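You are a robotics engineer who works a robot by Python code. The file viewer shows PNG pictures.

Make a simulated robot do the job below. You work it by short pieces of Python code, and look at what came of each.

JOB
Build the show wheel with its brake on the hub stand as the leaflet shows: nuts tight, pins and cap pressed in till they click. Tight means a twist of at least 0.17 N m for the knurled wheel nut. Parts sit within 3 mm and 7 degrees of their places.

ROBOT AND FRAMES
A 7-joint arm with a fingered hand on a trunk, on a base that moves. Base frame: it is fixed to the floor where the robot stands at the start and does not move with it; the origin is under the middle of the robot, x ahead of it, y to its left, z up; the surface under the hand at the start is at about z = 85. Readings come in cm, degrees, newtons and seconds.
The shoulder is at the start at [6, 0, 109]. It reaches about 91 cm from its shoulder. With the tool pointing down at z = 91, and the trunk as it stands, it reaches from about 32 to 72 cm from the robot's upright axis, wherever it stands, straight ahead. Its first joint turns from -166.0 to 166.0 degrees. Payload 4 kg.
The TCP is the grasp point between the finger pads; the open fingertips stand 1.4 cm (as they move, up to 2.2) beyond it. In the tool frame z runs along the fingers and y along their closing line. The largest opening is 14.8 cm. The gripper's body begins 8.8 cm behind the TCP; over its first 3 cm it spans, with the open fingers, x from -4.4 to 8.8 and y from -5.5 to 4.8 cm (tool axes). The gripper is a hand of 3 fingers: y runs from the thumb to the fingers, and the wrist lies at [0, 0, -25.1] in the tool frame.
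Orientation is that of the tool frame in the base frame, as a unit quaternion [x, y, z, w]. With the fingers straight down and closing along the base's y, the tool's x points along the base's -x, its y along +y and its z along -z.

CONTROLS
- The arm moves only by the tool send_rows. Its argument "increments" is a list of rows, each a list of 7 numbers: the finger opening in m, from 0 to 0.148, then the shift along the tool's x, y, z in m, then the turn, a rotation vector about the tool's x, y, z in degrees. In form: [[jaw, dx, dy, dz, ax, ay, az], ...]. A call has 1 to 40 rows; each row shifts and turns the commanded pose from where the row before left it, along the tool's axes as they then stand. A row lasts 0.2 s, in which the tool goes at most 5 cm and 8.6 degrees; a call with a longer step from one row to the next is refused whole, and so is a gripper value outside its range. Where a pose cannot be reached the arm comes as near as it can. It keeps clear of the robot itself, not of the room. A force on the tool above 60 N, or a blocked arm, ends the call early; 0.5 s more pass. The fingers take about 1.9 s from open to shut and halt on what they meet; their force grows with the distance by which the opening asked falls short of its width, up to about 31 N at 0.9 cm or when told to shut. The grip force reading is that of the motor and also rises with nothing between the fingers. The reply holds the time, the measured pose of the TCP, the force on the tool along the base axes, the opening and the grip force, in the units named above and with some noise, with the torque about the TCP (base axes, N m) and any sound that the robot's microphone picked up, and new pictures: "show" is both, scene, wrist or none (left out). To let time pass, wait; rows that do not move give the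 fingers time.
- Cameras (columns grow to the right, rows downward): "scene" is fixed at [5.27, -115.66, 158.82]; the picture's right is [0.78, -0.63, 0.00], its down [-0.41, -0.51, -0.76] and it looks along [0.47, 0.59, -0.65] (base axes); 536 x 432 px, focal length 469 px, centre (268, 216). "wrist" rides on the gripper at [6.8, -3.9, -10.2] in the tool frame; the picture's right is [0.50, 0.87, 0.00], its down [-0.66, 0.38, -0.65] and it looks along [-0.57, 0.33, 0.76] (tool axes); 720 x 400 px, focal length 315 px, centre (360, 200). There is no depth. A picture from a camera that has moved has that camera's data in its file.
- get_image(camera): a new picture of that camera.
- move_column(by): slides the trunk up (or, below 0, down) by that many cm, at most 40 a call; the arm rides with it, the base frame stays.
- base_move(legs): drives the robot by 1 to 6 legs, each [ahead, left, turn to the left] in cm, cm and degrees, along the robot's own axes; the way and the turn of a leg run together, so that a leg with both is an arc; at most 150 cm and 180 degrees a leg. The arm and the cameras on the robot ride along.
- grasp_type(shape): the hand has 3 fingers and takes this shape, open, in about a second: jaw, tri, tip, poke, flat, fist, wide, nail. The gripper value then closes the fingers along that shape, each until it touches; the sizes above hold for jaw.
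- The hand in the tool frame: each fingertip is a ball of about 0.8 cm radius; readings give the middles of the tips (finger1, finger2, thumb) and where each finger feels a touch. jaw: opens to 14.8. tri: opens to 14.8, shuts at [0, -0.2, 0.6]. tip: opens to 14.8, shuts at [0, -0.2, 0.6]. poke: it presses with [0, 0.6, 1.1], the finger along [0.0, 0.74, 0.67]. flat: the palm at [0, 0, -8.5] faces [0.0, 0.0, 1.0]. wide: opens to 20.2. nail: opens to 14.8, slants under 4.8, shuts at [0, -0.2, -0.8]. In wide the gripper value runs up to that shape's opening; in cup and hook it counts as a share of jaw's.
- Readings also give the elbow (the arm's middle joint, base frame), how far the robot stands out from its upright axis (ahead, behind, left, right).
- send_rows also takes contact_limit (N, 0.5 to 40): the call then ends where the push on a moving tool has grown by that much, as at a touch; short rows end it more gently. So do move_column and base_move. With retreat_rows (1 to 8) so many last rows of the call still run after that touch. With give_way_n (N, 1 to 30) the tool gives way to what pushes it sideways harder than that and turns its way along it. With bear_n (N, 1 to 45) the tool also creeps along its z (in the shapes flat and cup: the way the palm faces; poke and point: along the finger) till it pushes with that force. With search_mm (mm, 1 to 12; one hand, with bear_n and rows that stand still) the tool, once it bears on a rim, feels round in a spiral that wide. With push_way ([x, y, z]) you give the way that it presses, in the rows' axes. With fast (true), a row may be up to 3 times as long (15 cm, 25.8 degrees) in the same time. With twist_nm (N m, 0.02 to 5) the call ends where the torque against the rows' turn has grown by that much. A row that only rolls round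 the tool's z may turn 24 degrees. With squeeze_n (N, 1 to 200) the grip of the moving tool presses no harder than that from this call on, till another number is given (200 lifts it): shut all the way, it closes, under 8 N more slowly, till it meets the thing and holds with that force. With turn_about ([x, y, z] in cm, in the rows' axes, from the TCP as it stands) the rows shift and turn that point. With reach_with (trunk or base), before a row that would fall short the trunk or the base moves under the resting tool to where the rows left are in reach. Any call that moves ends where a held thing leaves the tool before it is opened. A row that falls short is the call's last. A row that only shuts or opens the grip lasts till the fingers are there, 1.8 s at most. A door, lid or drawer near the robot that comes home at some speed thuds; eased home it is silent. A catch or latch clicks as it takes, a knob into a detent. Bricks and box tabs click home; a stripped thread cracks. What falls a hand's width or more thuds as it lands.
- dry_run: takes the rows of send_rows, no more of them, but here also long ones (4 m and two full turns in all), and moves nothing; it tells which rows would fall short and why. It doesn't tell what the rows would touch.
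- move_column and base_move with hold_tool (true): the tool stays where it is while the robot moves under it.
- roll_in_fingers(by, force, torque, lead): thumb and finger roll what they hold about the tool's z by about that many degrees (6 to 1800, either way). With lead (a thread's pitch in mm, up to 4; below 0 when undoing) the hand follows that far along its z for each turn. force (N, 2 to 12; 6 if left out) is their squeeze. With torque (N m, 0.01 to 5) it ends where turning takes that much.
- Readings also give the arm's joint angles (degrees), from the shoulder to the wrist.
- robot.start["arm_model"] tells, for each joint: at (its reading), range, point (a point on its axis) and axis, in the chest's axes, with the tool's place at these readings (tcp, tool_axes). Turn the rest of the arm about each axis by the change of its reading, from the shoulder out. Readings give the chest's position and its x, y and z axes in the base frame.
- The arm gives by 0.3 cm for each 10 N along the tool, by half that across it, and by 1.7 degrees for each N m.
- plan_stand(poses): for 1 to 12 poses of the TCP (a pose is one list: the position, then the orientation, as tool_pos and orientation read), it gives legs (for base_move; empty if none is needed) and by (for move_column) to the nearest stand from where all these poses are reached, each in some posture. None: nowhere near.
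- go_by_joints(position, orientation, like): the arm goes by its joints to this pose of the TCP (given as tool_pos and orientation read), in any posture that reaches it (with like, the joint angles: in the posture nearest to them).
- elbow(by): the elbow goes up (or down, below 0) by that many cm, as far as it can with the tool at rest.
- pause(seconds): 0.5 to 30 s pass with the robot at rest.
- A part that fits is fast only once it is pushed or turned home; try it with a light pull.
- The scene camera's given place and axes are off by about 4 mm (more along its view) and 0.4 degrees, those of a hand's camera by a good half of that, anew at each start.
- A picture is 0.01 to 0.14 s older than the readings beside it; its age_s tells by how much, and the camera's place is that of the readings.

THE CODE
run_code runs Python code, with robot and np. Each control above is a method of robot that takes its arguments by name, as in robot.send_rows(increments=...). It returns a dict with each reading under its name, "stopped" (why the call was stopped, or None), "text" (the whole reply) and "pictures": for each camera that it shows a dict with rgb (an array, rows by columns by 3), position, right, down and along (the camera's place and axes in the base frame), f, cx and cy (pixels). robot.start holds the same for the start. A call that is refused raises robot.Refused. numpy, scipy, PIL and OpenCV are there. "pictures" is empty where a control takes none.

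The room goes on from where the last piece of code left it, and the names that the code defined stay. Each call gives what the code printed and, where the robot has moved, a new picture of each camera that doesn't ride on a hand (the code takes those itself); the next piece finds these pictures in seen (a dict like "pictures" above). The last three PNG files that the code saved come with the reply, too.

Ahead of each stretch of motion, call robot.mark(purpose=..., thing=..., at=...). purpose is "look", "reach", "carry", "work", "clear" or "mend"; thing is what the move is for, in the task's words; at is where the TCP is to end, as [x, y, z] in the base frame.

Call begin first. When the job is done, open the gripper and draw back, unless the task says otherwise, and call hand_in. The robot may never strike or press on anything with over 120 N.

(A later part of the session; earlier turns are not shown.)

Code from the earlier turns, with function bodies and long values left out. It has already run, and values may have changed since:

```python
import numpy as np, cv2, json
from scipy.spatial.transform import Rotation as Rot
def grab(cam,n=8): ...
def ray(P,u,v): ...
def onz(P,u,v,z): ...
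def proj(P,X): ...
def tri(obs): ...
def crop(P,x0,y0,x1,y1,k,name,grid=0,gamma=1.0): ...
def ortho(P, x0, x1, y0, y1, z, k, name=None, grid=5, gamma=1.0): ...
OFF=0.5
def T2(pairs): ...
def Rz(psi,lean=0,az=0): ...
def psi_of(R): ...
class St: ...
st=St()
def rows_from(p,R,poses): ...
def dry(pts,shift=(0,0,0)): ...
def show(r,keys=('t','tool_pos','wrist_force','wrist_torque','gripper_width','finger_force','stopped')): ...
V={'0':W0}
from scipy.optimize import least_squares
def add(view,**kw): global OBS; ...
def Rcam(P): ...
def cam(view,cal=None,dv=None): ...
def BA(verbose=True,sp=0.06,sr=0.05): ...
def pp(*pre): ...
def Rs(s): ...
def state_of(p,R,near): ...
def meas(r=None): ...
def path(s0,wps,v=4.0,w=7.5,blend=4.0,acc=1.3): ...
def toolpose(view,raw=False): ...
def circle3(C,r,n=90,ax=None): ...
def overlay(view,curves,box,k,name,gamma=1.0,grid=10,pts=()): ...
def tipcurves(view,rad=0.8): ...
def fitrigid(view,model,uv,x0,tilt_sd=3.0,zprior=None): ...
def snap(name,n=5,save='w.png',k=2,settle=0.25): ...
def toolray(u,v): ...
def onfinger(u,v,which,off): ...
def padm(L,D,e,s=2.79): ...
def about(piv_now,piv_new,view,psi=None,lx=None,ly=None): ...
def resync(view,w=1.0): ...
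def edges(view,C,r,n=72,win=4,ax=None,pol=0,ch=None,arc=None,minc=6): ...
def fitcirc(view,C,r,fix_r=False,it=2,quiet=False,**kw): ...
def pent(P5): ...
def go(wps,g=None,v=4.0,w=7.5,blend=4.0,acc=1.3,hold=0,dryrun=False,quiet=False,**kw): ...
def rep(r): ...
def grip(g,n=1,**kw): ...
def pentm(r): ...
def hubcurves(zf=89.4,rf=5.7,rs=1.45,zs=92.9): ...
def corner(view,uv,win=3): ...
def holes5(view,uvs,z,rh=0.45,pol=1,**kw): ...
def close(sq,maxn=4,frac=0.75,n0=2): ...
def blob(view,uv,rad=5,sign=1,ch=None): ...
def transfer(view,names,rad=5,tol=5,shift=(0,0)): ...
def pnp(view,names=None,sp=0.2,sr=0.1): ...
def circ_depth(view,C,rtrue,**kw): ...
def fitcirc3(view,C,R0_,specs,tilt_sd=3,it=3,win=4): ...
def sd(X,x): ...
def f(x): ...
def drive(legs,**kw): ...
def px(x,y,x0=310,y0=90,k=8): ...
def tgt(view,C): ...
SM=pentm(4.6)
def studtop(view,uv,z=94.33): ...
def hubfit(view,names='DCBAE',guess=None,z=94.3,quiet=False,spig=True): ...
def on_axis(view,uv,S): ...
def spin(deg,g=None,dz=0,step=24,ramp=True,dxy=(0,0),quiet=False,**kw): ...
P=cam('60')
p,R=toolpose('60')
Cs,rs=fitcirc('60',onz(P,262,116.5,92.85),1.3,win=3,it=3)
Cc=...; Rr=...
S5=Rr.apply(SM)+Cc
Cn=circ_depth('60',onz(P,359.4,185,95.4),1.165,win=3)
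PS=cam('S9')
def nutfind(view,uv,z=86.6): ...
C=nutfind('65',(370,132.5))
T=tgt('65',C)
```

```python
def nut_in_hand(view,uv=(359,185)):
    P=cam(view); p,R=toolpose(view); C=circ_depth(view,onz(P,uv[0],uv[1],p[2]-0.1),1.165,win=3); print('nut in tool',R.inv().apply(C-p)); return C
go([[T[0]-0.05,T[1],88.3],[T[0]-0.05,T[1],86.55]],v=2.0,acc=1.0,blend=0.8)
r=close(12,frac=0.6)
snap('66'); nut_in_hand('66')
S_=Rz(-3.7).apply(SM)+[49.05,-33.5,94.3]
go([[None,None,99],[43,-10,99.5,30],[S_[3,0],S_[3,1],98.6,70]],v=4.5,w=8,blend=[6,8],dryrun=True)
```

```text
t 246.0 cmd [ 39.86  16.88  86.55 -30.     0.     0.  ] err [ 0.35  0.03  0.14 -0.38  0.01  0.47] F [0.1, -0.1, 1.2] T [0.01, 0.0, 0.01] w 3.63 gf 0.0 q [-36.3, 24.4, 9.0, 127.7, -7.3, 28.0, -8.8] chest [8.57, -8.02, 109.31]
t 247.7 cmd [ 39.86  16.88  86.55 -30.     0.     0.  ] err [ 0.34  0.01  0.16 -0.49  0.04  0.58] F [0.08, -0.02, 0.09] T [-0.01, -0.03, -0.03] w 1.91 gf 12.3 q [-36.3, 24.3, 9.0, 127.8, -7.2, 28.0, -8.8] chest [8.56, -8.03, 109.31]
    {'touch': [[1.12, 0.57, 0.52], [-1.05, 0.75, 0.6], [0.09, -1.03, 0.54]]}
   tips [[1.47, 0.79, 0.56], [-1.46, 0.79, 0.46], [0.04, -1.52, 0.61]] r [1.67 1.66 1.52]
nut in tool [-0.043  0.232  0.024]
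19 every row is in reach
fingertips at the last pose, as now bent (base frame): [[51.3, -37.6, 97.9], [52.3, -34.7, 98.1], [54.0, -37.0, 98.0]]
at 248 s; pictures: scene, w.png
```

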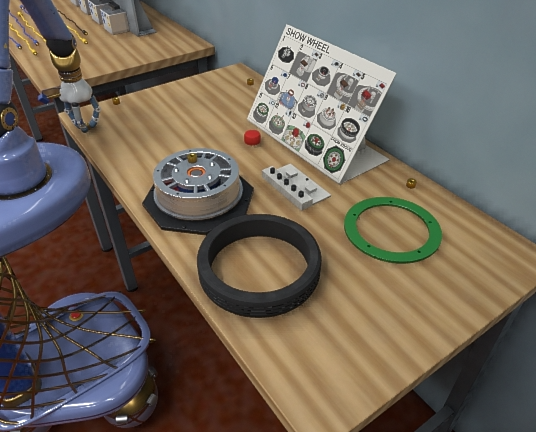

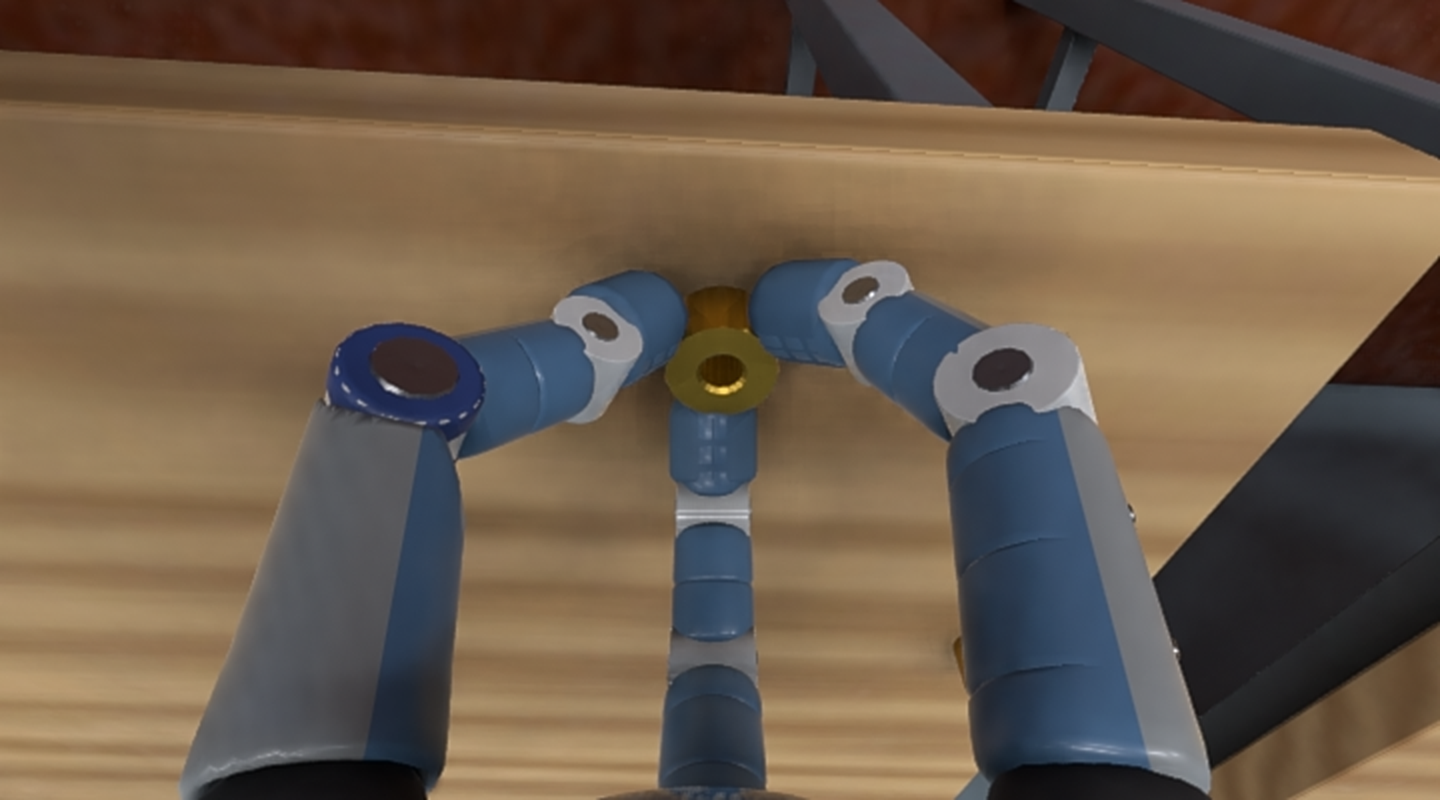

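```python
Yaw=lambda a:Rot.from_euler('z',a,degrees=True)
S_=Yaw(-3.7).apply(SM)+[49.05,-33.5,94.3]; print(S_)
def spin_rows(deg,g,dz=0,step=24,dxy=(0,0),psi=None,prof=None):
    psi=st.s[3] if psi is None else psi
    if prof is None:
        n=1
        while True:
            sp=np.minimum(step,step/2*np.minimum(np.arange(1,n+1),np.arange(n,0,-1)))
            if sp.sum()>=abs(deg)-1e-9: break
            n+=1
        a=sp*deg/sp.sum()
    else: a=np.array(prof,float); deg=a.sum()
    rows=[]
    for x in a:
        d=Rz(psi).inv().apply([dxy[0]*x/deg,dxy[1]*x/deg,-dz*x/deg]); rows.append([g/100,d[0]/100,d[1]/100,d[2]/100,0,0,float(x)]); psi-=x
    return rows,deg
def spin(deg,g=None,dz=0,step=24,dxy=(0,0),prof=None,pre=[],post=[],**kw):
    g=st.g if g is None else g
    rows,deg=spin_rows(deg,g,dz,step,dxy,prof=prof)
    rows=[[x/100,0,0,0,0,0,0] for x in pre]+rows+[[x/100,0,0,0,0,0,0] for x in post]
    j0=st.last['joint angles'][6]
    r=robot.send_rows(increments=rows,**kw); st.last=r; st.g=rows[-1][0]*100
    done=deg
    if r['stopped'] or 'short' in r['text']:
        dj=r['joint angles'][6]-j0; d=st.s[3]-psi_of(Rot.from_quat(r['orientation'])); done=d+360*round((dj-d)/360)
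    st.s[3]-=done; st.s[2]-=dz*done/deg; st.s[:2]+=np.array(dxy)*done/deg
    print('t',r['t'],'turned %.0f psi %.0f'%(done,st.s[3]),'pos',r['tool_pos'],'F',r['wrist_force'],'T',r['wrist_torque'],'w',r['gripper_width'],'gf',r['finger_force'],'tips r',np.round([np.hypot(t[0],t[1]) for t in r['fingertips']],2),'q',r['joint angles'],r['stopped'] or '',[l for l in r['text'].split('\n') if l.split(':')[0] not in robot.start and not l.startswith(('stopped','touch','mean force'))])
    r['done']=done; return r
robot.mark(purpose='carry',thing='wheel nut 2',at=[S_[3,0],S_[3,1],95.3])
go([[None,None,99],[42,-10,99.5,20],[S_[3,0]-0.1,S_[3,1]+0.1,98.5,60]],v=4.5,w=8,blend=[6,8])
print(st.last['text'])
snap('67')
```

```text
[[ 53.64  -33.797  94.3  ]
 [ 50.751 -29.226  94.3  ]
 [ 45.511 -30.562  94.3  ]
 [ 45.162 -35.958  94.3  ]
 [ 50.186 -37.957  94.3  ]]
t 252.3 cmd [ 45.06 -35.86  98.5   60.     0.     0.  ] err [-0.13  0.01 -0.04 -0.51  0.28  0.43] F [1.0, 0.4, -0.4] T [0.01, 0.0, 0.02] w 1.9 gf 12.6 q [83.9, 24.3, 50.8, 110.6, -22.2, 55.7, -172.4] chest [8.65, -8.11, 109.23]
    {'touch': [[1.14, 0.62, 0.54], [-0.98, 0.74, 0.47], [0.16, -0.99, 0.54]]}
t: 252.3
tool_pos: [44.93, -35.85, 98.46]
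orientation: [-0.496, 0.868, 0.002, 0.004]
wrist_force: [1.0, 0.4, -0.4]
wrist_torque: [0.01, 0.0, 0.02]
gripper_width: 1.9
finger_force: 12.6
shape: tip
fingertips: [[1.47, 0.79, 0.56], [-1.48, 0.88, 0.48], [0.04, -1.52, 0.61]]
touch: [[1.14, 0.62, 0.54], [-0.98, 0.74, 0.47], [0.16, -0.99, 0.54]]
joint angles: [83.9, 24.3, 50.8, 110.6, -22.2, 55.7, -172.4]
elbow: [18.88, -23.69, 139.0]
joints allow a turn about the tool's z of: [360.0, -30.0]
trunk travel left (down, up): [-52.8, 6.2]
robot x, y, heading: [8.69, -8.56, -0.1]
stands out: [42.2, 33.0, 32.3, 38.6]
chest position: [8.65, -8.11, 109.23]
chest axes: [[1.0, -0.0024, 0.0], [0.0024, 1.0, -0.0001], [0.0, 0.0001, 1.0]]
at 252 s; pictures: scene, w.png
```

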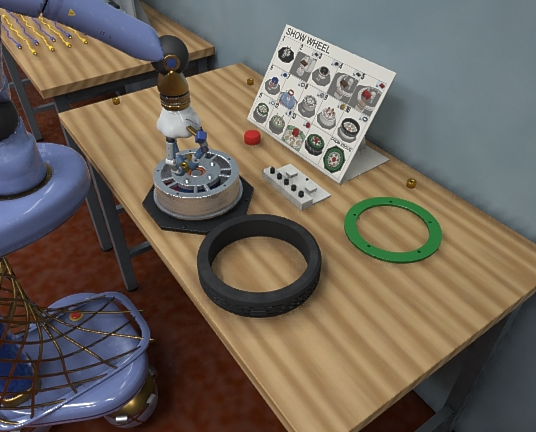

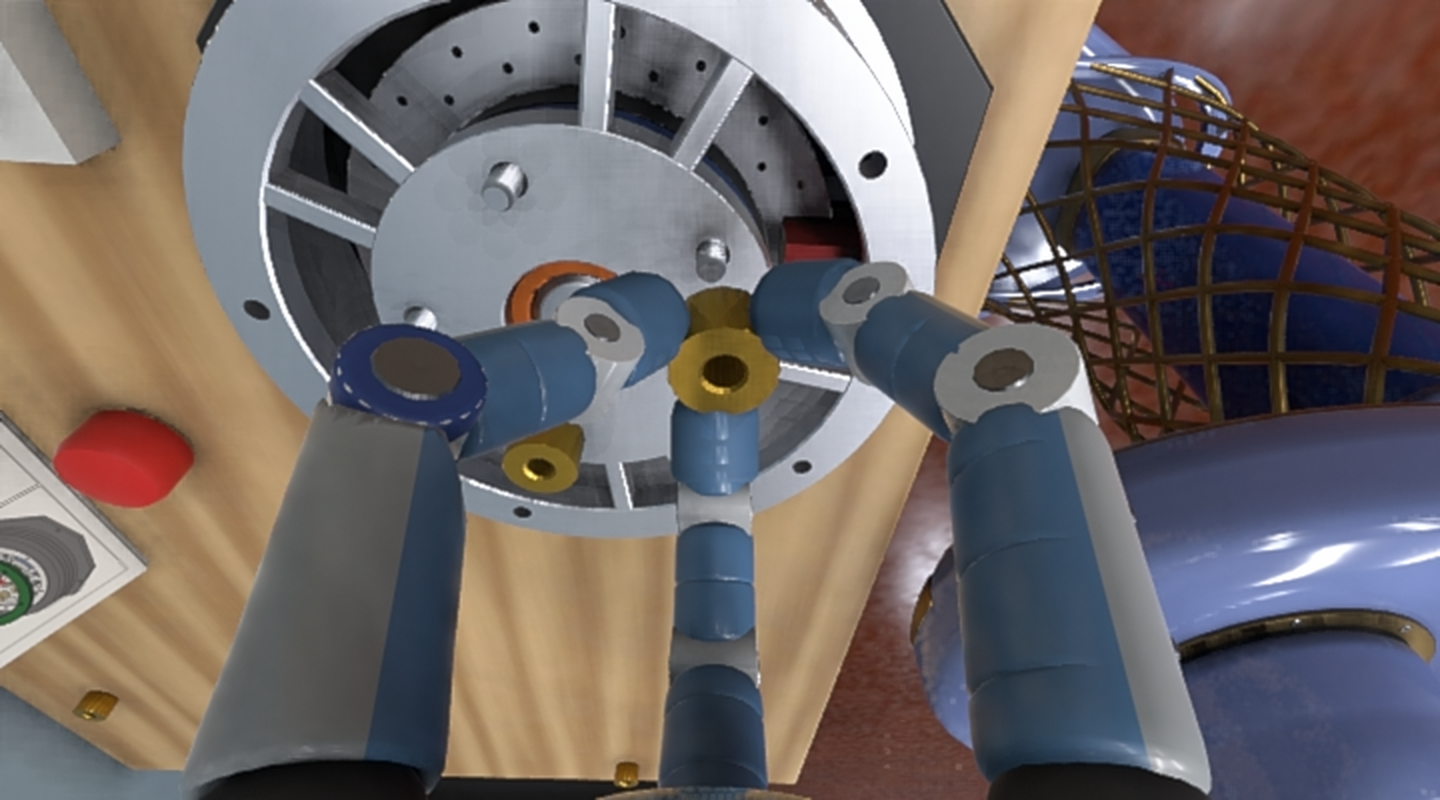

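```python
FE={}
for i,n in enumerate('DCBAE'):
    FE['s'+n]=(SM[i],0.3); FE['n'+n]=(SM[i]+[0,0,0.59],1.165); FE['h'+n]=(SM[i]*2+[0,0,-1.0],0.33)
FE['spig']=(np.array([0,0,-1.48]),1.3)
def hubfit2(view,feats,show=True):
    """feats: name -> rough px"""
    P=cam(view); names=list(feats); U=[]
    for n in names:
        X,r=FE[n]; C=onz(P,feats[n][0],feats[n][1],94.3+X[2]); C,r_=fitcirc(view,C,r,win=2.5,it=3,quiet=True,minc=2); U.append(proj(P,C)-OFF)
        print(n,np.round(U[-1]+OFF-feats[n],1),round(r_,3),end=' | ')
    print()
    Cc,Rr=fitrigid(view,[FE[n][0] for n in names],U,[49,-33.4,94.33,-3.6],tilt_sd=0.5)
    if show: overlay(view,[circle3(Rr.apply(FE[n][0])+Cc,FE[n][1]) for n in names],(100,40,500,290),3,'c.png')
    return Cc,Rr
Cc,Rr=hubfit2('67',dict(sE=(248.5,99),sA=(356,134.5),nC=(269.5,234),hA=(437,82),hD=(128.5,155),hC=(261.5,256),hB=(401,233.5)))
SA=Rr.apply(SM[3])+Cc; Cn=nut_in_hand('67',(362,185.5)); print(SA,Cn,SA-Cn)
```

```text
sE [-0.6  1. ] 0.299 | sA [-0.6  0.3] 0.376 | nC [0.4 0.6] 1.179 | hA [-0.5  0.7] 0.336 | hD [-0.1  0.1] 0.338 | hC [-0.3  0.2] 0.324 | hB [0.1 0.1] 0.328 | 
fit [ 49.028 -33.376  94.335  -4.318  -0.05    0.021] res px [ 0.5 -1.   0.3  2.2 -1.2 -0.5 -0.4 -0.8  0.1  0.5  0.4  0.   0.3 -0.3] sd [0.01  0.015 0.023 0.082 0.162 0.152]
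nut in tool [-0.068  0.288  0.075]
[ 45.114 -35.792  94.339] [ 44.811 -35.725  98.319] [ 0.302 -0.067 -3.981]
at 252 s; pictures: c.png
```

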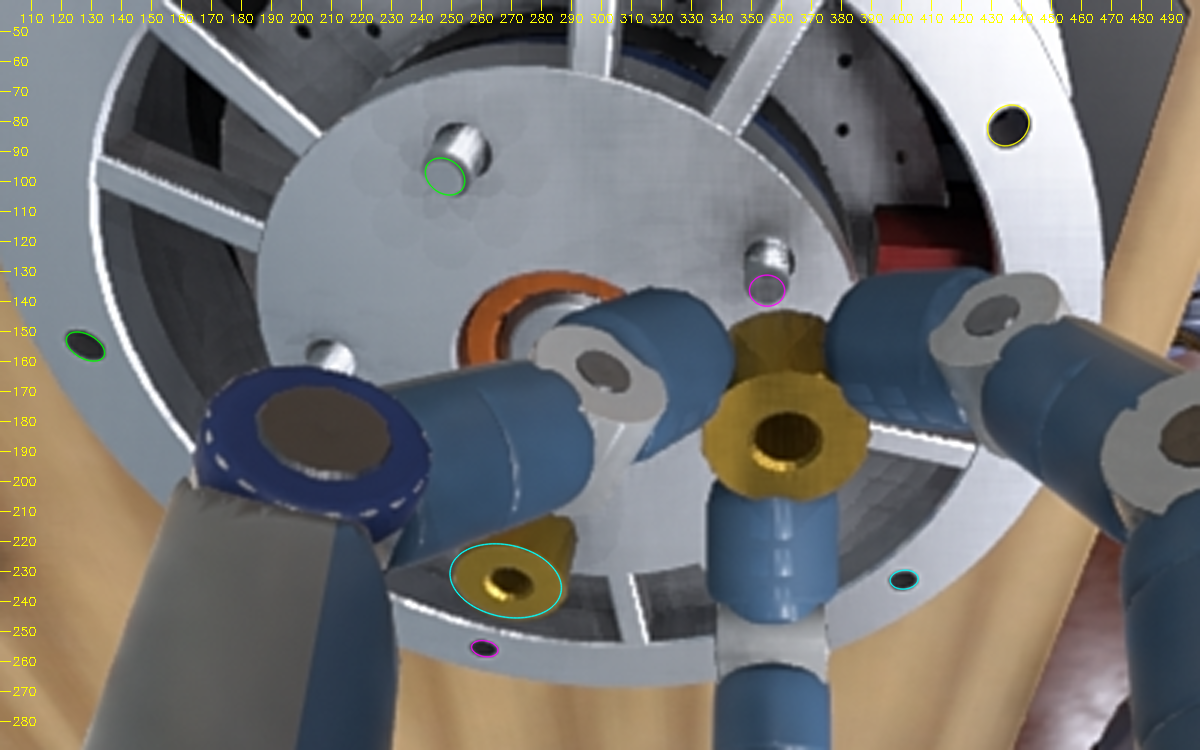

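```python
d=SA-Cn; x,y,z=st.s[0]+d[0],st.s[1]+d[1],st.s[2]+d[2]+1.08
go([[x,y,z+1.6],[x,y,z+0.85]],v=1.2,acc=0.7,blend=0.5)
snap('68',save=None)
Cc,Rr=None,None
P=cam('68'); 
def autofeats(view,names,Cc,Rr):
    P=cam(view); return {n:tuple(proj(P,Rr.apply(FE[n][0])+Cc)) for n in names}
Cc,Rr=hubfit2('68',autofeats('68',['sE','nC','hA','hD','hC','hB'],np.array([49.03,-33.38,94.335]),Yaw(-4.3)))
SA=Rr.apply(SM[3])+Cc; Cn=nut_in_hand('68',(362,185.5)); print(SA,Cn,SA-Cn)
```

```text
t 253.4 cmd [ 45.36 -35.93  96.45  60.     0.     0.  ] err [ 0.02  0.18 -0.14 -0.51  0.18  0.37] F [0.0, -0.4, -0.9] T [-0.02, 0.02, 0.01] w 1.91 gf 12.0 q [85.5, 28.9, 54.2, 111.4, -28.3, 54.3, -167.1] chest [8.65, -8.11, 109.22]
    {'touch': [[1.15, 0.54, 0.52], [-1.01, 0.77, 0.5], [0.06, -0.99, 0.52]]}
sE [2.  1.7] 0.299 | nC [3.3 1.1] 1.195 | hA [2.5 1.5] 0.337 | hD [ 2.1 -0.1] 0.34 | hC [ 1.1 -0. ] 0.322 | hB [1.1 0.4] 0.322 | 
fit [ 48.929 -33.336  94.359  -4.341  -0.309   0.099] res px [ 0.4 -0.2 -1.5 -0.6  0.1  0.1  0.1  0.7  0.5 -0.   0.4  0.1] sd [0.011 0.014 0.019 0.08  0.142 0.135]
nut in tool [-0.077  0.29   0.075]
[ 45.014 -35.751  94.379] [ 45.072 -35.737  96.19 ] [-0.058 -0.014 -1.812]
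at 253 s; pictures: scene, c.png
```

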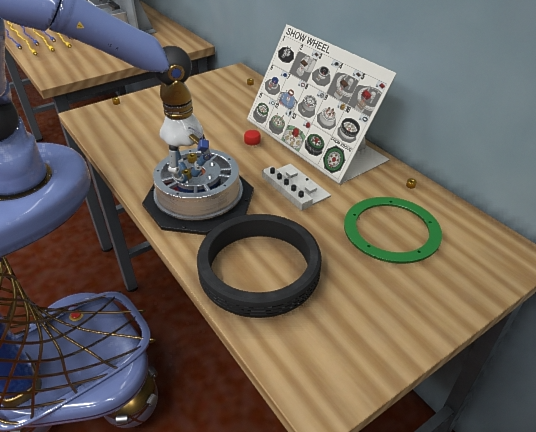

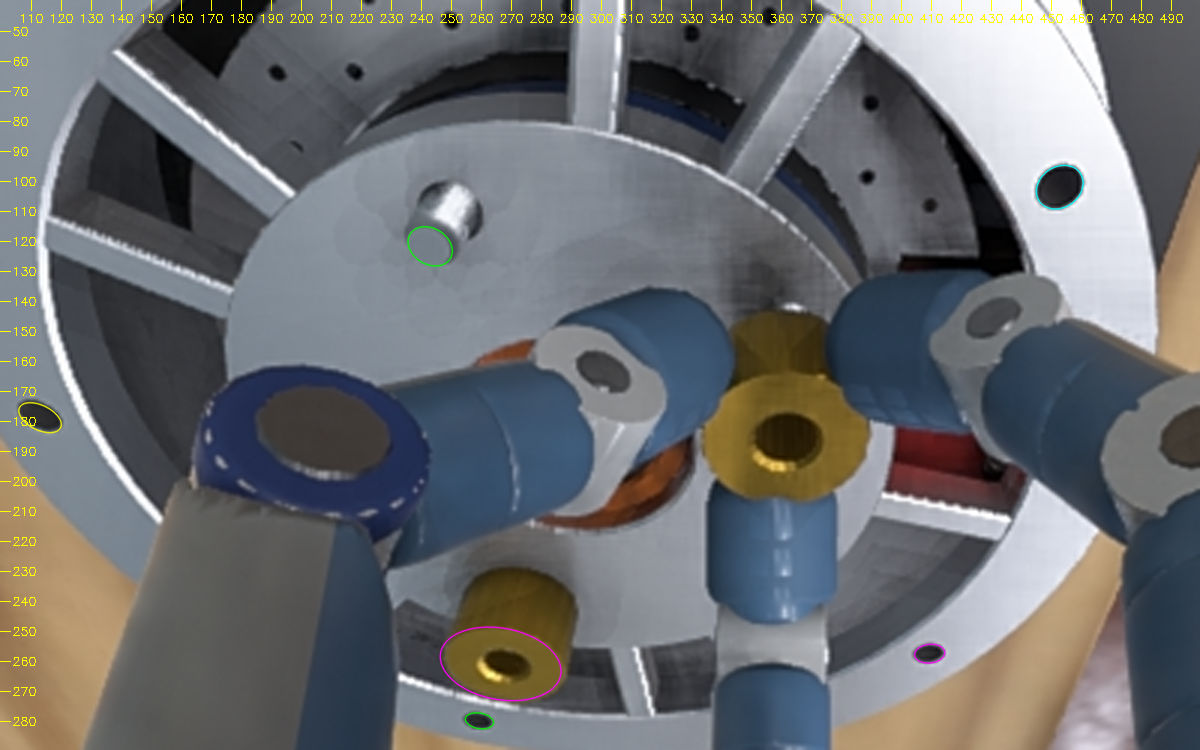

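```python
d=SA-Cn
r=go([[st.s[0]+d[0],st.s[1]+d[1],st.s[2]+d[2]+1.1]],v=0.25,acc=0.25,contact_limit=6)
snap('69',save=None)
Cc,Rr=hubfit2('69',autofeats('69',['sE','nC','hA','hD','hC','hB'],Cc,Rr),show=False)
SA=Rr.apply(SM[3])+Cc; Cn=nut_in_hand('69',(362,185.5)); print(SA,Cn,SA-Cn)
print(robot.dry_run(increments=spin_rows(400,0,0.12)[0])['text'])
```

```text
t 254.3 cmd [ 45.31 -35.94  95.74  60.     0.     0.  ] err [ 0.12 -0.1  -0.22 -0.51  0.18  0.37] F [-0.9, -1.1, -0.5] T [0.03, 0.02, -0.03] w 1.91 gf 11.3 q [87.3, 31.3, 57.0, 111.8, -31.9, 54.5, -164.2] chest [8.64, -8.13, 109.24]
    {'touch': [[1.11, 0.66, 0.58], [-1.0, 0.65, 0.54], [0.07, -0.88, 0.52]]}
sE [2.2 1.3] 0.3 | nC [3.5 1.3] 1.182 | hA [3.  0.7] 0.341 | hD [2.1 0.2] 0.341 | hC [1.2 0.9] 0.329 | hB [1.7 0.9] 0.328 | 
fit [ 48.81  -33.319  94.408  -4.288  -0.304   0.16 ] res px [ 0.4 -0.3 -1.5 -0.4  0.1  0.1  0.1  0.7  0.5 -0.1  0.4 -0. ] sd [0.01  0.014 0.017 0.078 0.134 0.127]
nut in tool [-0.069  0.292  0.063]
[ 44.896 -35.737  94.432] [ 44.932 -35.77   95.575] [-0.036  0.032 -1.143]
every row is in reach
fingertips at the last pose, as now bent (base frame): [[43.6, -35.5, 94.9], [46.4, -34.5, 95.0], [45.8, -37.3, 95.0]]
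at 254 s; pictures: scene
```

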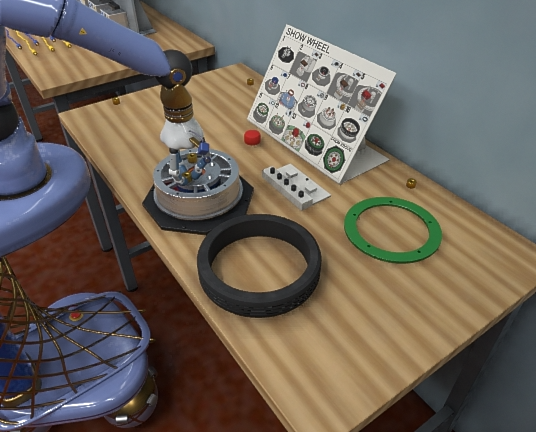

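```python
robot.mark(purpose='work',thing='wheel nut 2',at=[45.1,-35.9,95.0])
def nutheight(view,stud,names=None,Cc0=None,uv=(359,185)):
    """height of the nut's top over the stud's top, from the rim's pin holes that are in view"""
    P=cam(view); p,R=toolpose(view); Cn=circ_depth(view,onz(P,uv[0],uv[1],p[2]-0.1),1.165,win=3); return Cn
r=spin(400,g=0,dz=0.0,bear_n=3,twist_nm=0.12)
print(r['text'])
snap('70')
```

```text
t 258.4 turned 400 psi -340 pos [45.38, -36.03, 95.5] F [-2.8, -2.5, -1.1] T [0.0, -0.03, 0.01] w 2.0 gf 11.7 tips r [1.79 1.55 1.52] q [-7.9, 36.9, -65.5, 112.1, 40.7, 58.2, 173.7]  ["joints allow a turn about the tool's z of: [20.0, -360.0]"]
t: 258.4
tool_pos: [45.38, -36.03, 95.5]
orientation: [-0.167, 0.986, 0.003, 0.003]
wrist_force: [-2.8, -2.5, -1.1]
wrist_torque: [0.0, -0.03, 0.01]
gripper_width: 2.0
finger_force: 11.7
shape: tip
fingertips: [[1.59, 0.83, 0.44], [-1.25, 0.92, 0.5], [0.04, -1.52, 0.61]]
touch: [[1.2, 0.59, 0.47], [-0.84, 0.8, 0.55], [0.22, -1.01, 0.58]]
joint angles: [-7.9, 36.9, -65.5, 112.1, 40.7, 58.2, 173.7]
elbow: [36.29, -8.52, 135.05]
joints allow a turn about the tool's z of: [20.0, -360.0]
trunk travel left (down, up): [-52.8, 6.2]
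robot x, y, heading: [8.68, -8.57, -0.2]
stands out: [41.8, 33.0, 32.3, 36.3]
chest position: [8.61, -8.16, 109.24]
chest axes: [[1.0, -0.0027, 0.0002], [0.0027, 1.0, 0.0004], [-0.0002, -0.0004, 1.0]]
at 258 s; pictures: scene, w.png
```

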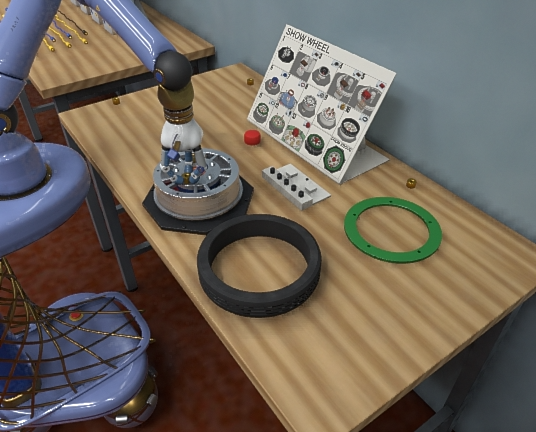

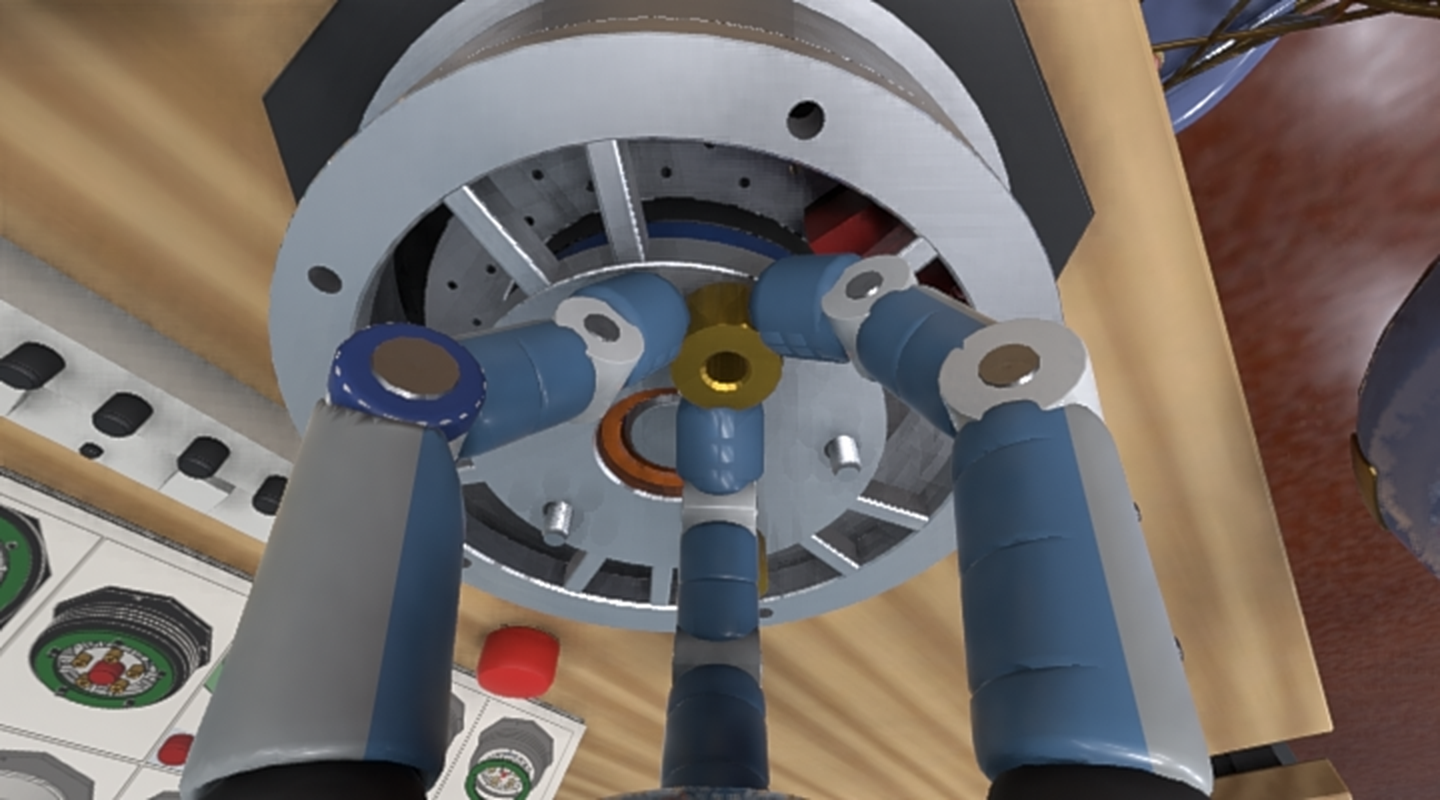

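```python
MASK=np.zeros((400,720),np.uint8)
for poly in ([(90,400),(140,190),(150,150),(255,135),(310,120),(345,135),(345,175),(300,215),(240,235),(228,400)],[(370,135),(420,118),(470,125),(560,160),(612,400),(478,400),(468,220),(420,195),(372,180)],[(328,135),(395,135),(395,215),(388,400),(324,400),(328,215)]):
    cv2.fillPoly(MASK,[np.array(poly,np.int32)],1)
HUB=[np.array([48.95,-33.4,94.35]),Yaw(-4.2)]
NUTS=set('C')
def locate(view,skip=(),show=False,verbose=False,feats=None):
    P=cam(view); Cc,Rr=HUB[0].copy(),HUB[1]
    names=feats or (['h'+n for n in 'DCBAE']+[('n' if n in NUTS else 's')+n for n in 'DCBAE'])
    for it,win in enumerate((5,2.5)):
        M=[];U=[];N=[]
        for n in names:
            if n[1:] in skip and n[0]!='h' or n in skip: continue
            X,r=FE[n]; C=Rr.apply(X)+Cc; uv=proj(P,circle3(C,r*1.15))
            if ((C-P['position'])@P['along'])<2 or uv.min()<4 or uv[:,0].max()>715 or uv[:,1].max()>395: continue
            if MASK[uv[:,1].astype(int),uv[:,0].astype(int)].any(): continue
            try:
                if n[0]=='h':
                    c=proj(P,C); rad=np.linalg.norm(uv-c,axis=1).max()+win; im=P['f32'].mean(2); x0,y0=max(0,int(c[0]-rad)),max(0,int(c[1]-rad)); sub=im[y0:int(c[1]+rad)+1,x0:int(c[0]+rad)+1]
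                    m=sub<(np.median(sub[[0,-1]])*0.5+sub.min()*0.5); yy,xx=np.nonzero(m); C=onz(P,xx.mean()+x0+OFF,yy.mean()+y0+OFF,C[2])
                    C,r_=fitcirc(view,C,r,win=2,it=2,quiet=True,minc=2,pol=1)
                else:
                    if it==0: continue
                    C,r_=fitcirc(view,C,r,win=1.5,it=3,quiet=True,minc=2)
            except Exception as e: continue
            if abs(r_-r)>(0.035 if r<1 else 0.05): continue
            M.append(X);U.append(proj(P,C));N.append(n)
        if not M: print('no features'); continue
        M=np.array(M);U=np.array(U)
        T=lambda x:Rot.from_rotvec([x[4],x[5],0],degrees=True)*Yaw(x[3])
        x0=np.r_[HUB[0],-4.2,0,0]
        s=least_squares(lambda x:np.r_[((proj(P,T(x).apply(M)+x[:3])-U)/0.4).ravel(),(x-x0)/[.25,.25,.2,.3,.25,.25]],x0,loss='soft_l1',f_scale=1.5)
        Cc,Rr=s.x[:3],T(s.x)
    print('hub',s.x,'sd',np.round(np.sqrt(np.diag(np.linalg.inv(s.jac.T@s.jac)))[:3],3),{n:round(float(np.linalg.norm(e)),1) for n,e in zip(N,s.fun[:2*len(N)].reshape(-1,2)*0.4)})
    if show: overlay(view,[circle3(Rr.apply(FE[n][0])+Cc,FE[n][1]) for n in names if ((Rr.apply(FE[n][0])+Cc-P['position'])@P['along'])>2],(80,0,640,350),2,'c.png',grid=0)
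    return Cc,Rr
def nutstate(view,stud,uv=(360,185),show=False):
    Cc,Rr=locate(view,skip=(stud,),show=show); S=Rr.apply(FE['s'+stud][0])+Cc
    P=cam(view); p,R=toolpose(view)
    Ch,rh=fitcirc(view,onz(P,uv[0],uv[1],p[2]-0.05),1.165,win=3,it=3,quiet=True); Cn=P['position']+(Ch-P['position'])*1.165/rh
    X=on_axis(view,proj(P,Ch),S)
    print('stud-nut',np.round(S-Cn,2),'height on axis %.2f'%(X[2]-S[2]),'nut in tool',np.round(R.inv().apply(Cn-p),2),'on axis',np.round(R.inv().apply(X-p),2))
    return S,Cn,X
for v,s_ in (('69','A'),('70','A')): nutstate(v,s_,uv=(362,184),show=True)
NUTS=set()
for v,s_,uv in (('60','C',(359,185)),('61','C',(357,187)),('64','C',(355,184))): nutstate(v,s_,uv)
NUTS=set('C')
```

```text
hub [ 48.795 -33.316  94.377  -4.483  -0.01   -0.035] sd [0.017 0.018 0.024] {'hD': 0.3, 'hC': 0.2, 'hB': 0.2, 'hA': 0.1, 'nC': 1.5}
stud-nut [-0.06  0.05 -1.2 ] height on axis 1.14 nut in tool [-0.07  0.29  0.06] on axis [-0.11  0.32  0.12]
hub [ 49.113 -33.319  94.288  -4.222  -0.125  -0.265] sd [0.016 0.021 0.036] {'hA': 0.1, 'sD': 0.4, 'sB': 0.5}
stud-nut [-0.07  0.02 -0.9 ] height on axis 0.94 nut in tool [-0.    0.32  0.15] on axis [0.02 0.31 0.12]
hub [ 49.087 -33.521  94.276  -4.334  -0.254  -0.24 ] sd [0.018 0.017 0.033] {'hD': 1.2, 'hE': 0.0, 'sB': 1.0, 'sA': 0.7}
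stud-nut [-0.05  0.04 -1.  ] height on axis 1.06 nut in tool [-0.11  0.19  0.1 ] on axis [-0.07  0.17  0.04]
hub [ 48.963 -33.372  94.324  -4.29    0.03   -0.203] sd [0.016 0.014 0.023] {'hB': 0.6, 'sD': 0.2, 'sB': 1.8}
stud-nut [ 0.08  0.03 -0.71] height on axis 0.63 nut in tool [-0.08  0.06 -0.15] on axis [-0.14  0.1  -0.07]
hub [ 48.873 -33.587  94.292  -4.417  -0.476   0.114] sd [0.015 0.025 0.046] {'hC': 0.3, 'hA': 1.6, 'hE': 3.3, 'sD': 1.1, 'sA': 0.6, 'sE': 0.4}
stud-nut [ 0.09 -0.07 -0.66] height on axis 0.62 nut in tool [-0.01 -0.04 -0.1 ] on axis [-0.04 -0.03 -0.05]
at 258 s; pictures: c.png
```

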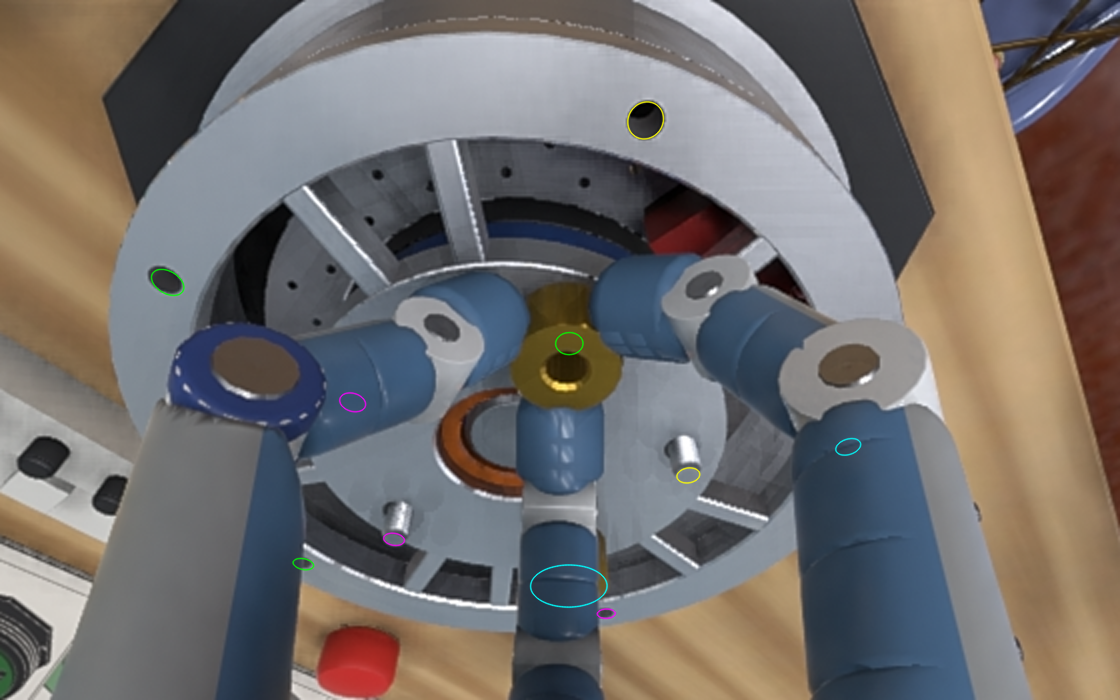

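```python
def stroke(stud,name,dz=0.1,dxy=(0,0),back=400,fwd=400,sq=12,tw=0.11,prof=None,lead=0.125):
    r=spin(-back,g=2.9,dz=dz,dxy=dxy,pre=[2.9],post=[0],squeeze_n=sq)
    if r['finger_force']<0.5*sq: r=grip(0,n=1)
    r=spin(fwd,g=0,dz=lead*fwd/360,prof=prof,twist_nm=tw)
    snap(name); 
    try: S,Cn,X=nutstate(name,stud)
    except Exception as e: print(e); return r,None
    p,R=toolpose(name); return r,R.inv().apply(X-p)
r,t=stroke('A','71',dz=0.1,dxy=(-0.08,0))
```

```text
t 265.4 turned -400 psi 60 pos [45.33, -35.77, 95.21] F [0.3, -1.2, -0.7] T [-0.03, 0.03, -0.04] w 1.69 gf 8.3 tips r [1.86 1.71 1.52] q [76.8, 25.9, 42.5, 112.3, -22.2, 50.3, -172.2]  ["joints allow a turn about the tool's z of: [360.0, -30.0]"]
t 269.6 turned 400 psi -340 pos [45.33, -36.01, 94.97] F [1.6, -3.0, 1.2] T [-0.05, 0.03, 0.05] w 1.68 gf 12.0 tips r [1.89 1.61 1.52] q [-8.5, 38.0, -66.4, 112.3, 42.0, 58.3, 172.7]  ["joints allow a turn about the tool's z of: [20.0, -360.0]"]
hub [ 49.041 -33.355  94.296  -4.245  -0.131  -0.296] sd [0.016 0.021 0.036] {'hA': 0.2, 'sD': 0.4, 'sB': 0.5}
stud-nut [-0.02  0.09 -0.85] height on axis 0.79 nut in tool [ 0.1   0.3  -0.13] on axis [ 0.05  0.33 -0.07]
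at 270 s; pictures: scene, w.png
```

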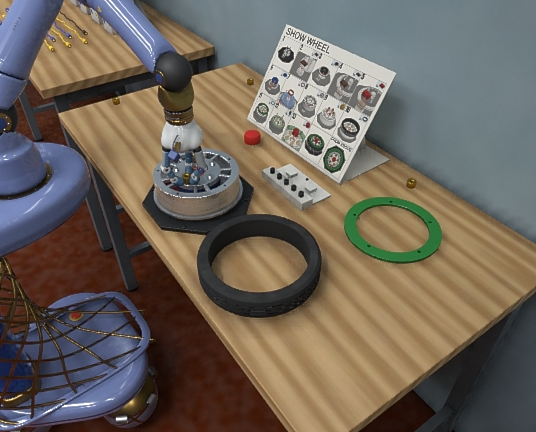

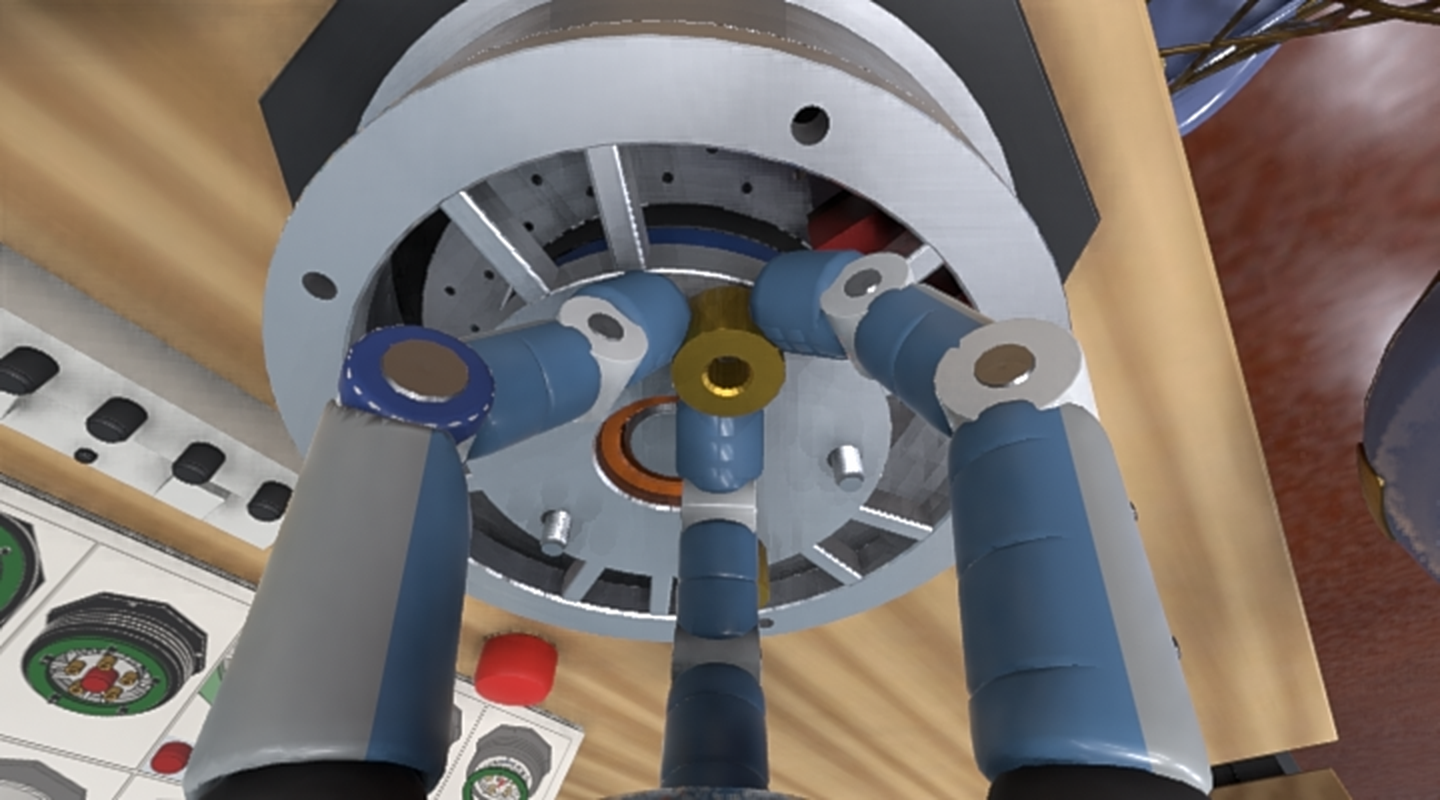

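```python
r,t=stroke('A','72',dz=-0.1,dxy=(-0.08,0.0))
```

```text
t 275.9 turned -400 psi 60 pos [45.38, -35.89, 95.15] F [-1.6, 0.5, -0.5] T [0.02, 0.02, 0.01] w 1.78 gf 7.9 tips r [1.79 1.88 1.35] q [77.2, 26.2, 42.8, 112.0, -22.3, 50.3, -172.6]  ["joints allow a turn about the tool's z of: [360.0, -30.0]"]
t 280.1 turned 400 psi -340 pos [45.15, -36.0, 95.01] F [-1.4, -3.5, 0.3] T [0.01, 0.01, 0.02] w 1.85 gf 11.7 tips r [1.72 1.81 1.35] q [-8.2, 38.0, -66.3, 112.3, 42.1, 58.4, 172.9]  ["joints allow a turn about the tool's z of: [20.0, -360.0]"]
hub [ 49.074 -33.402  94.305  -4.16   -0.125  -0.307] sd [0.016 0.022 0.036] {'hA': 0.1, 'sD': 0.4, 'sB': 0.4}
stud-nut [-0.03  0.07 -0.7 ] height on axis 0.66 nut in tool [-0.04  0.35  0.  ] on axis [-0.07  0.37  0.04]
at 280 s; pictures: scene, w.png
```

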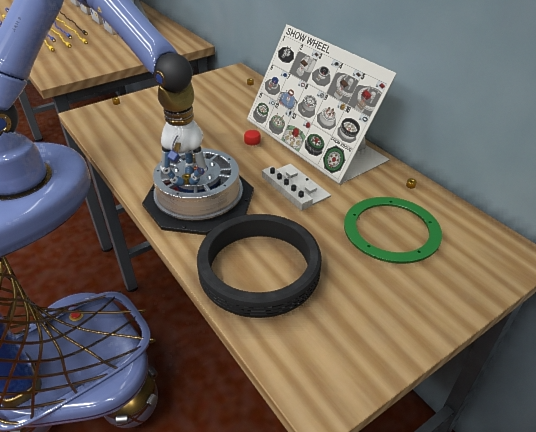

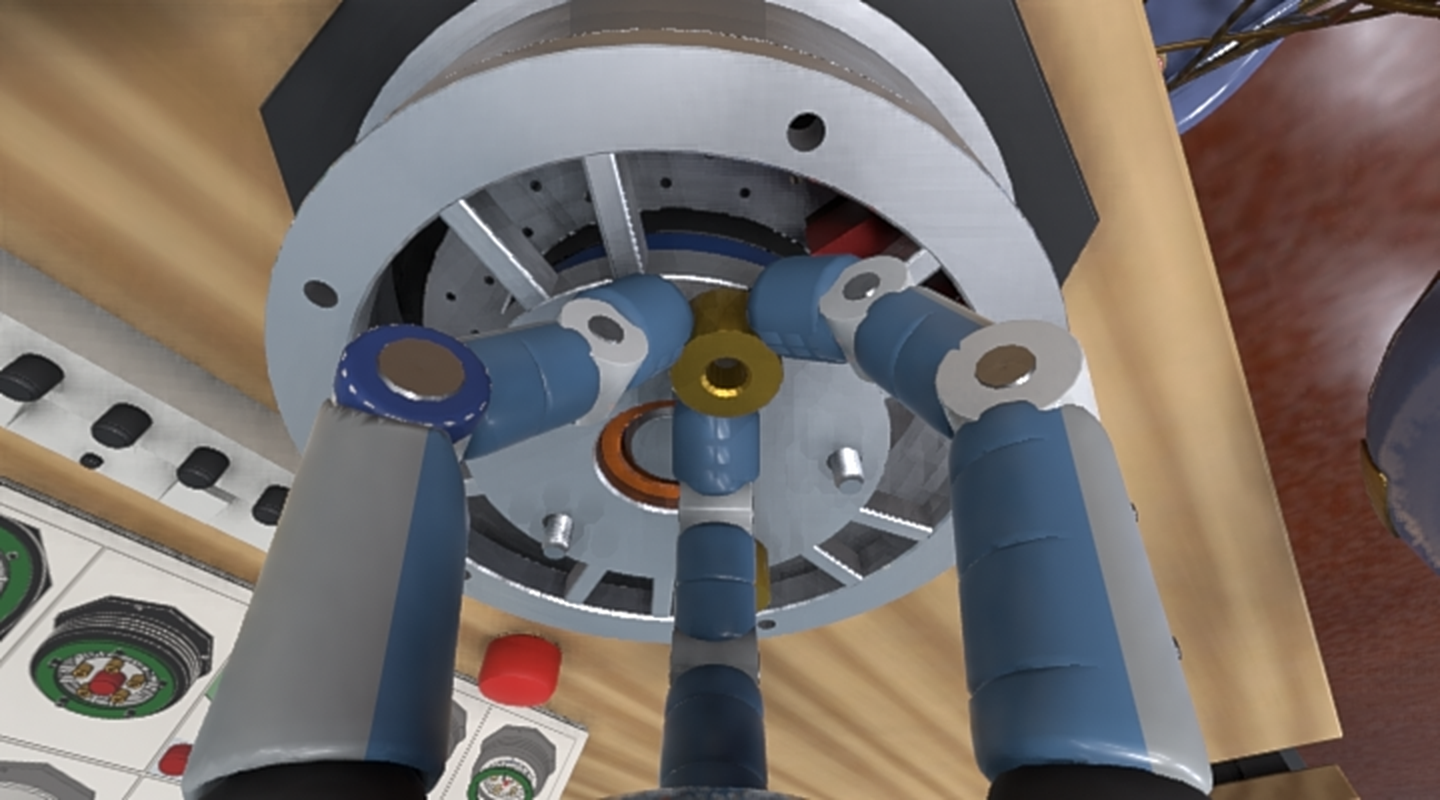

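```python
r,t=stroke('A','73',dz=0.0,dxy=(-0.15,0.15),back=380,fwd=380,sq=20,tw=0.21,prof=[10,20,20,20,20,16,14]+[10]*26,lead=0.1)
print(r['text'])
```

```text
t 286.4 turned -380 psi 40 pos [45.3, -35.64, 94.89] F [0.1, 0.9, 0.1] T [0.01, 0.05, 0.02] w 1.96 gf 13.9 tips r [1.81 1.46 1.66] q [53.8, 20.8, 14.0, 113.0, -6.3, 46.9, -166.2]  ["joints allow a turn about the tool's z of: [360.0, -50.0]"]
t 293.3 turned 352 psi -312 pos [45.45, -35.64, 94.81] F [1.4, 2.5, -0.4] T [-0.04, 0.13, 0.18] w 1.8 gf 20.5 tips r [1.77 1.14 1.14] q [-6.4, 34.7, -61.5, 112.7, 37.2, 55.4, 148.2] stopped in row 31: the torque grew by the amount asked; the commanded pose is now the measured one ["joints allow a turn about the tool's z of: [40.0, -360.0]"]
hub [ 49.034 -33.363  94.35   -4.392   0.061  -0.073] sd [0.012 0.01  0.015] {'hC': 0.3, 'hB': 0.2, 'hA': 0.1, 'hE': 0.2, 'nC': 1.4}
stud-nut [-0.01  0.75 -1.55] height on axis 0.61 nut in tool [ 0.78 -0.31 -1.03] on axis [ 0.14  0.06 -0.09]
t: 293.3
tool_pos: [45.45, -35.64, 94.81]
orientation: [-0.409, 0.913, 0.0, -0.002]
wrist_force: [1.4, 2.5, -0.4]
wrist_torque: [-0.04, 0.13, 0.18]
gripper_width: 1.8
finger_force: 20.5
shape: tip
fingertips: [[1.66, 0.62, 0.38], [-0.72, 0.89, 0.42], [0.01, -1.14, 0.31]]
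touch: [[1.33, 0.69, 0.85], [-0.48, 0.77, 0.62], [0.18, -0.97, 0.39]]
joint angles: [-6.4, 34.7, -61.5, 112.7, 37.2, 55.4, 148.2]
elbow: [35.25, -8.87, 136.13]
joints allow a turn about the tool's z of: [40.0, -360.0]
trunk travel left (down, up): [-52.7, 6.3]
robot x, y, heading: [8.69, -8.57, -0.1]
stands out: [42.1, 33.0, 32.3, 38.1]
chest position: [8.63, -8.03, 109.21]
chest axes: [[1.0, -0.0025, -0.0002], [0.0025, 1.0, -0.0002], [0.0002, 0.0002, 1.0]]
stopped in row 31: the torque grew by the amount asked; the commanded pose is now the measured one
at 293 s; pictures: scene, w.png
```

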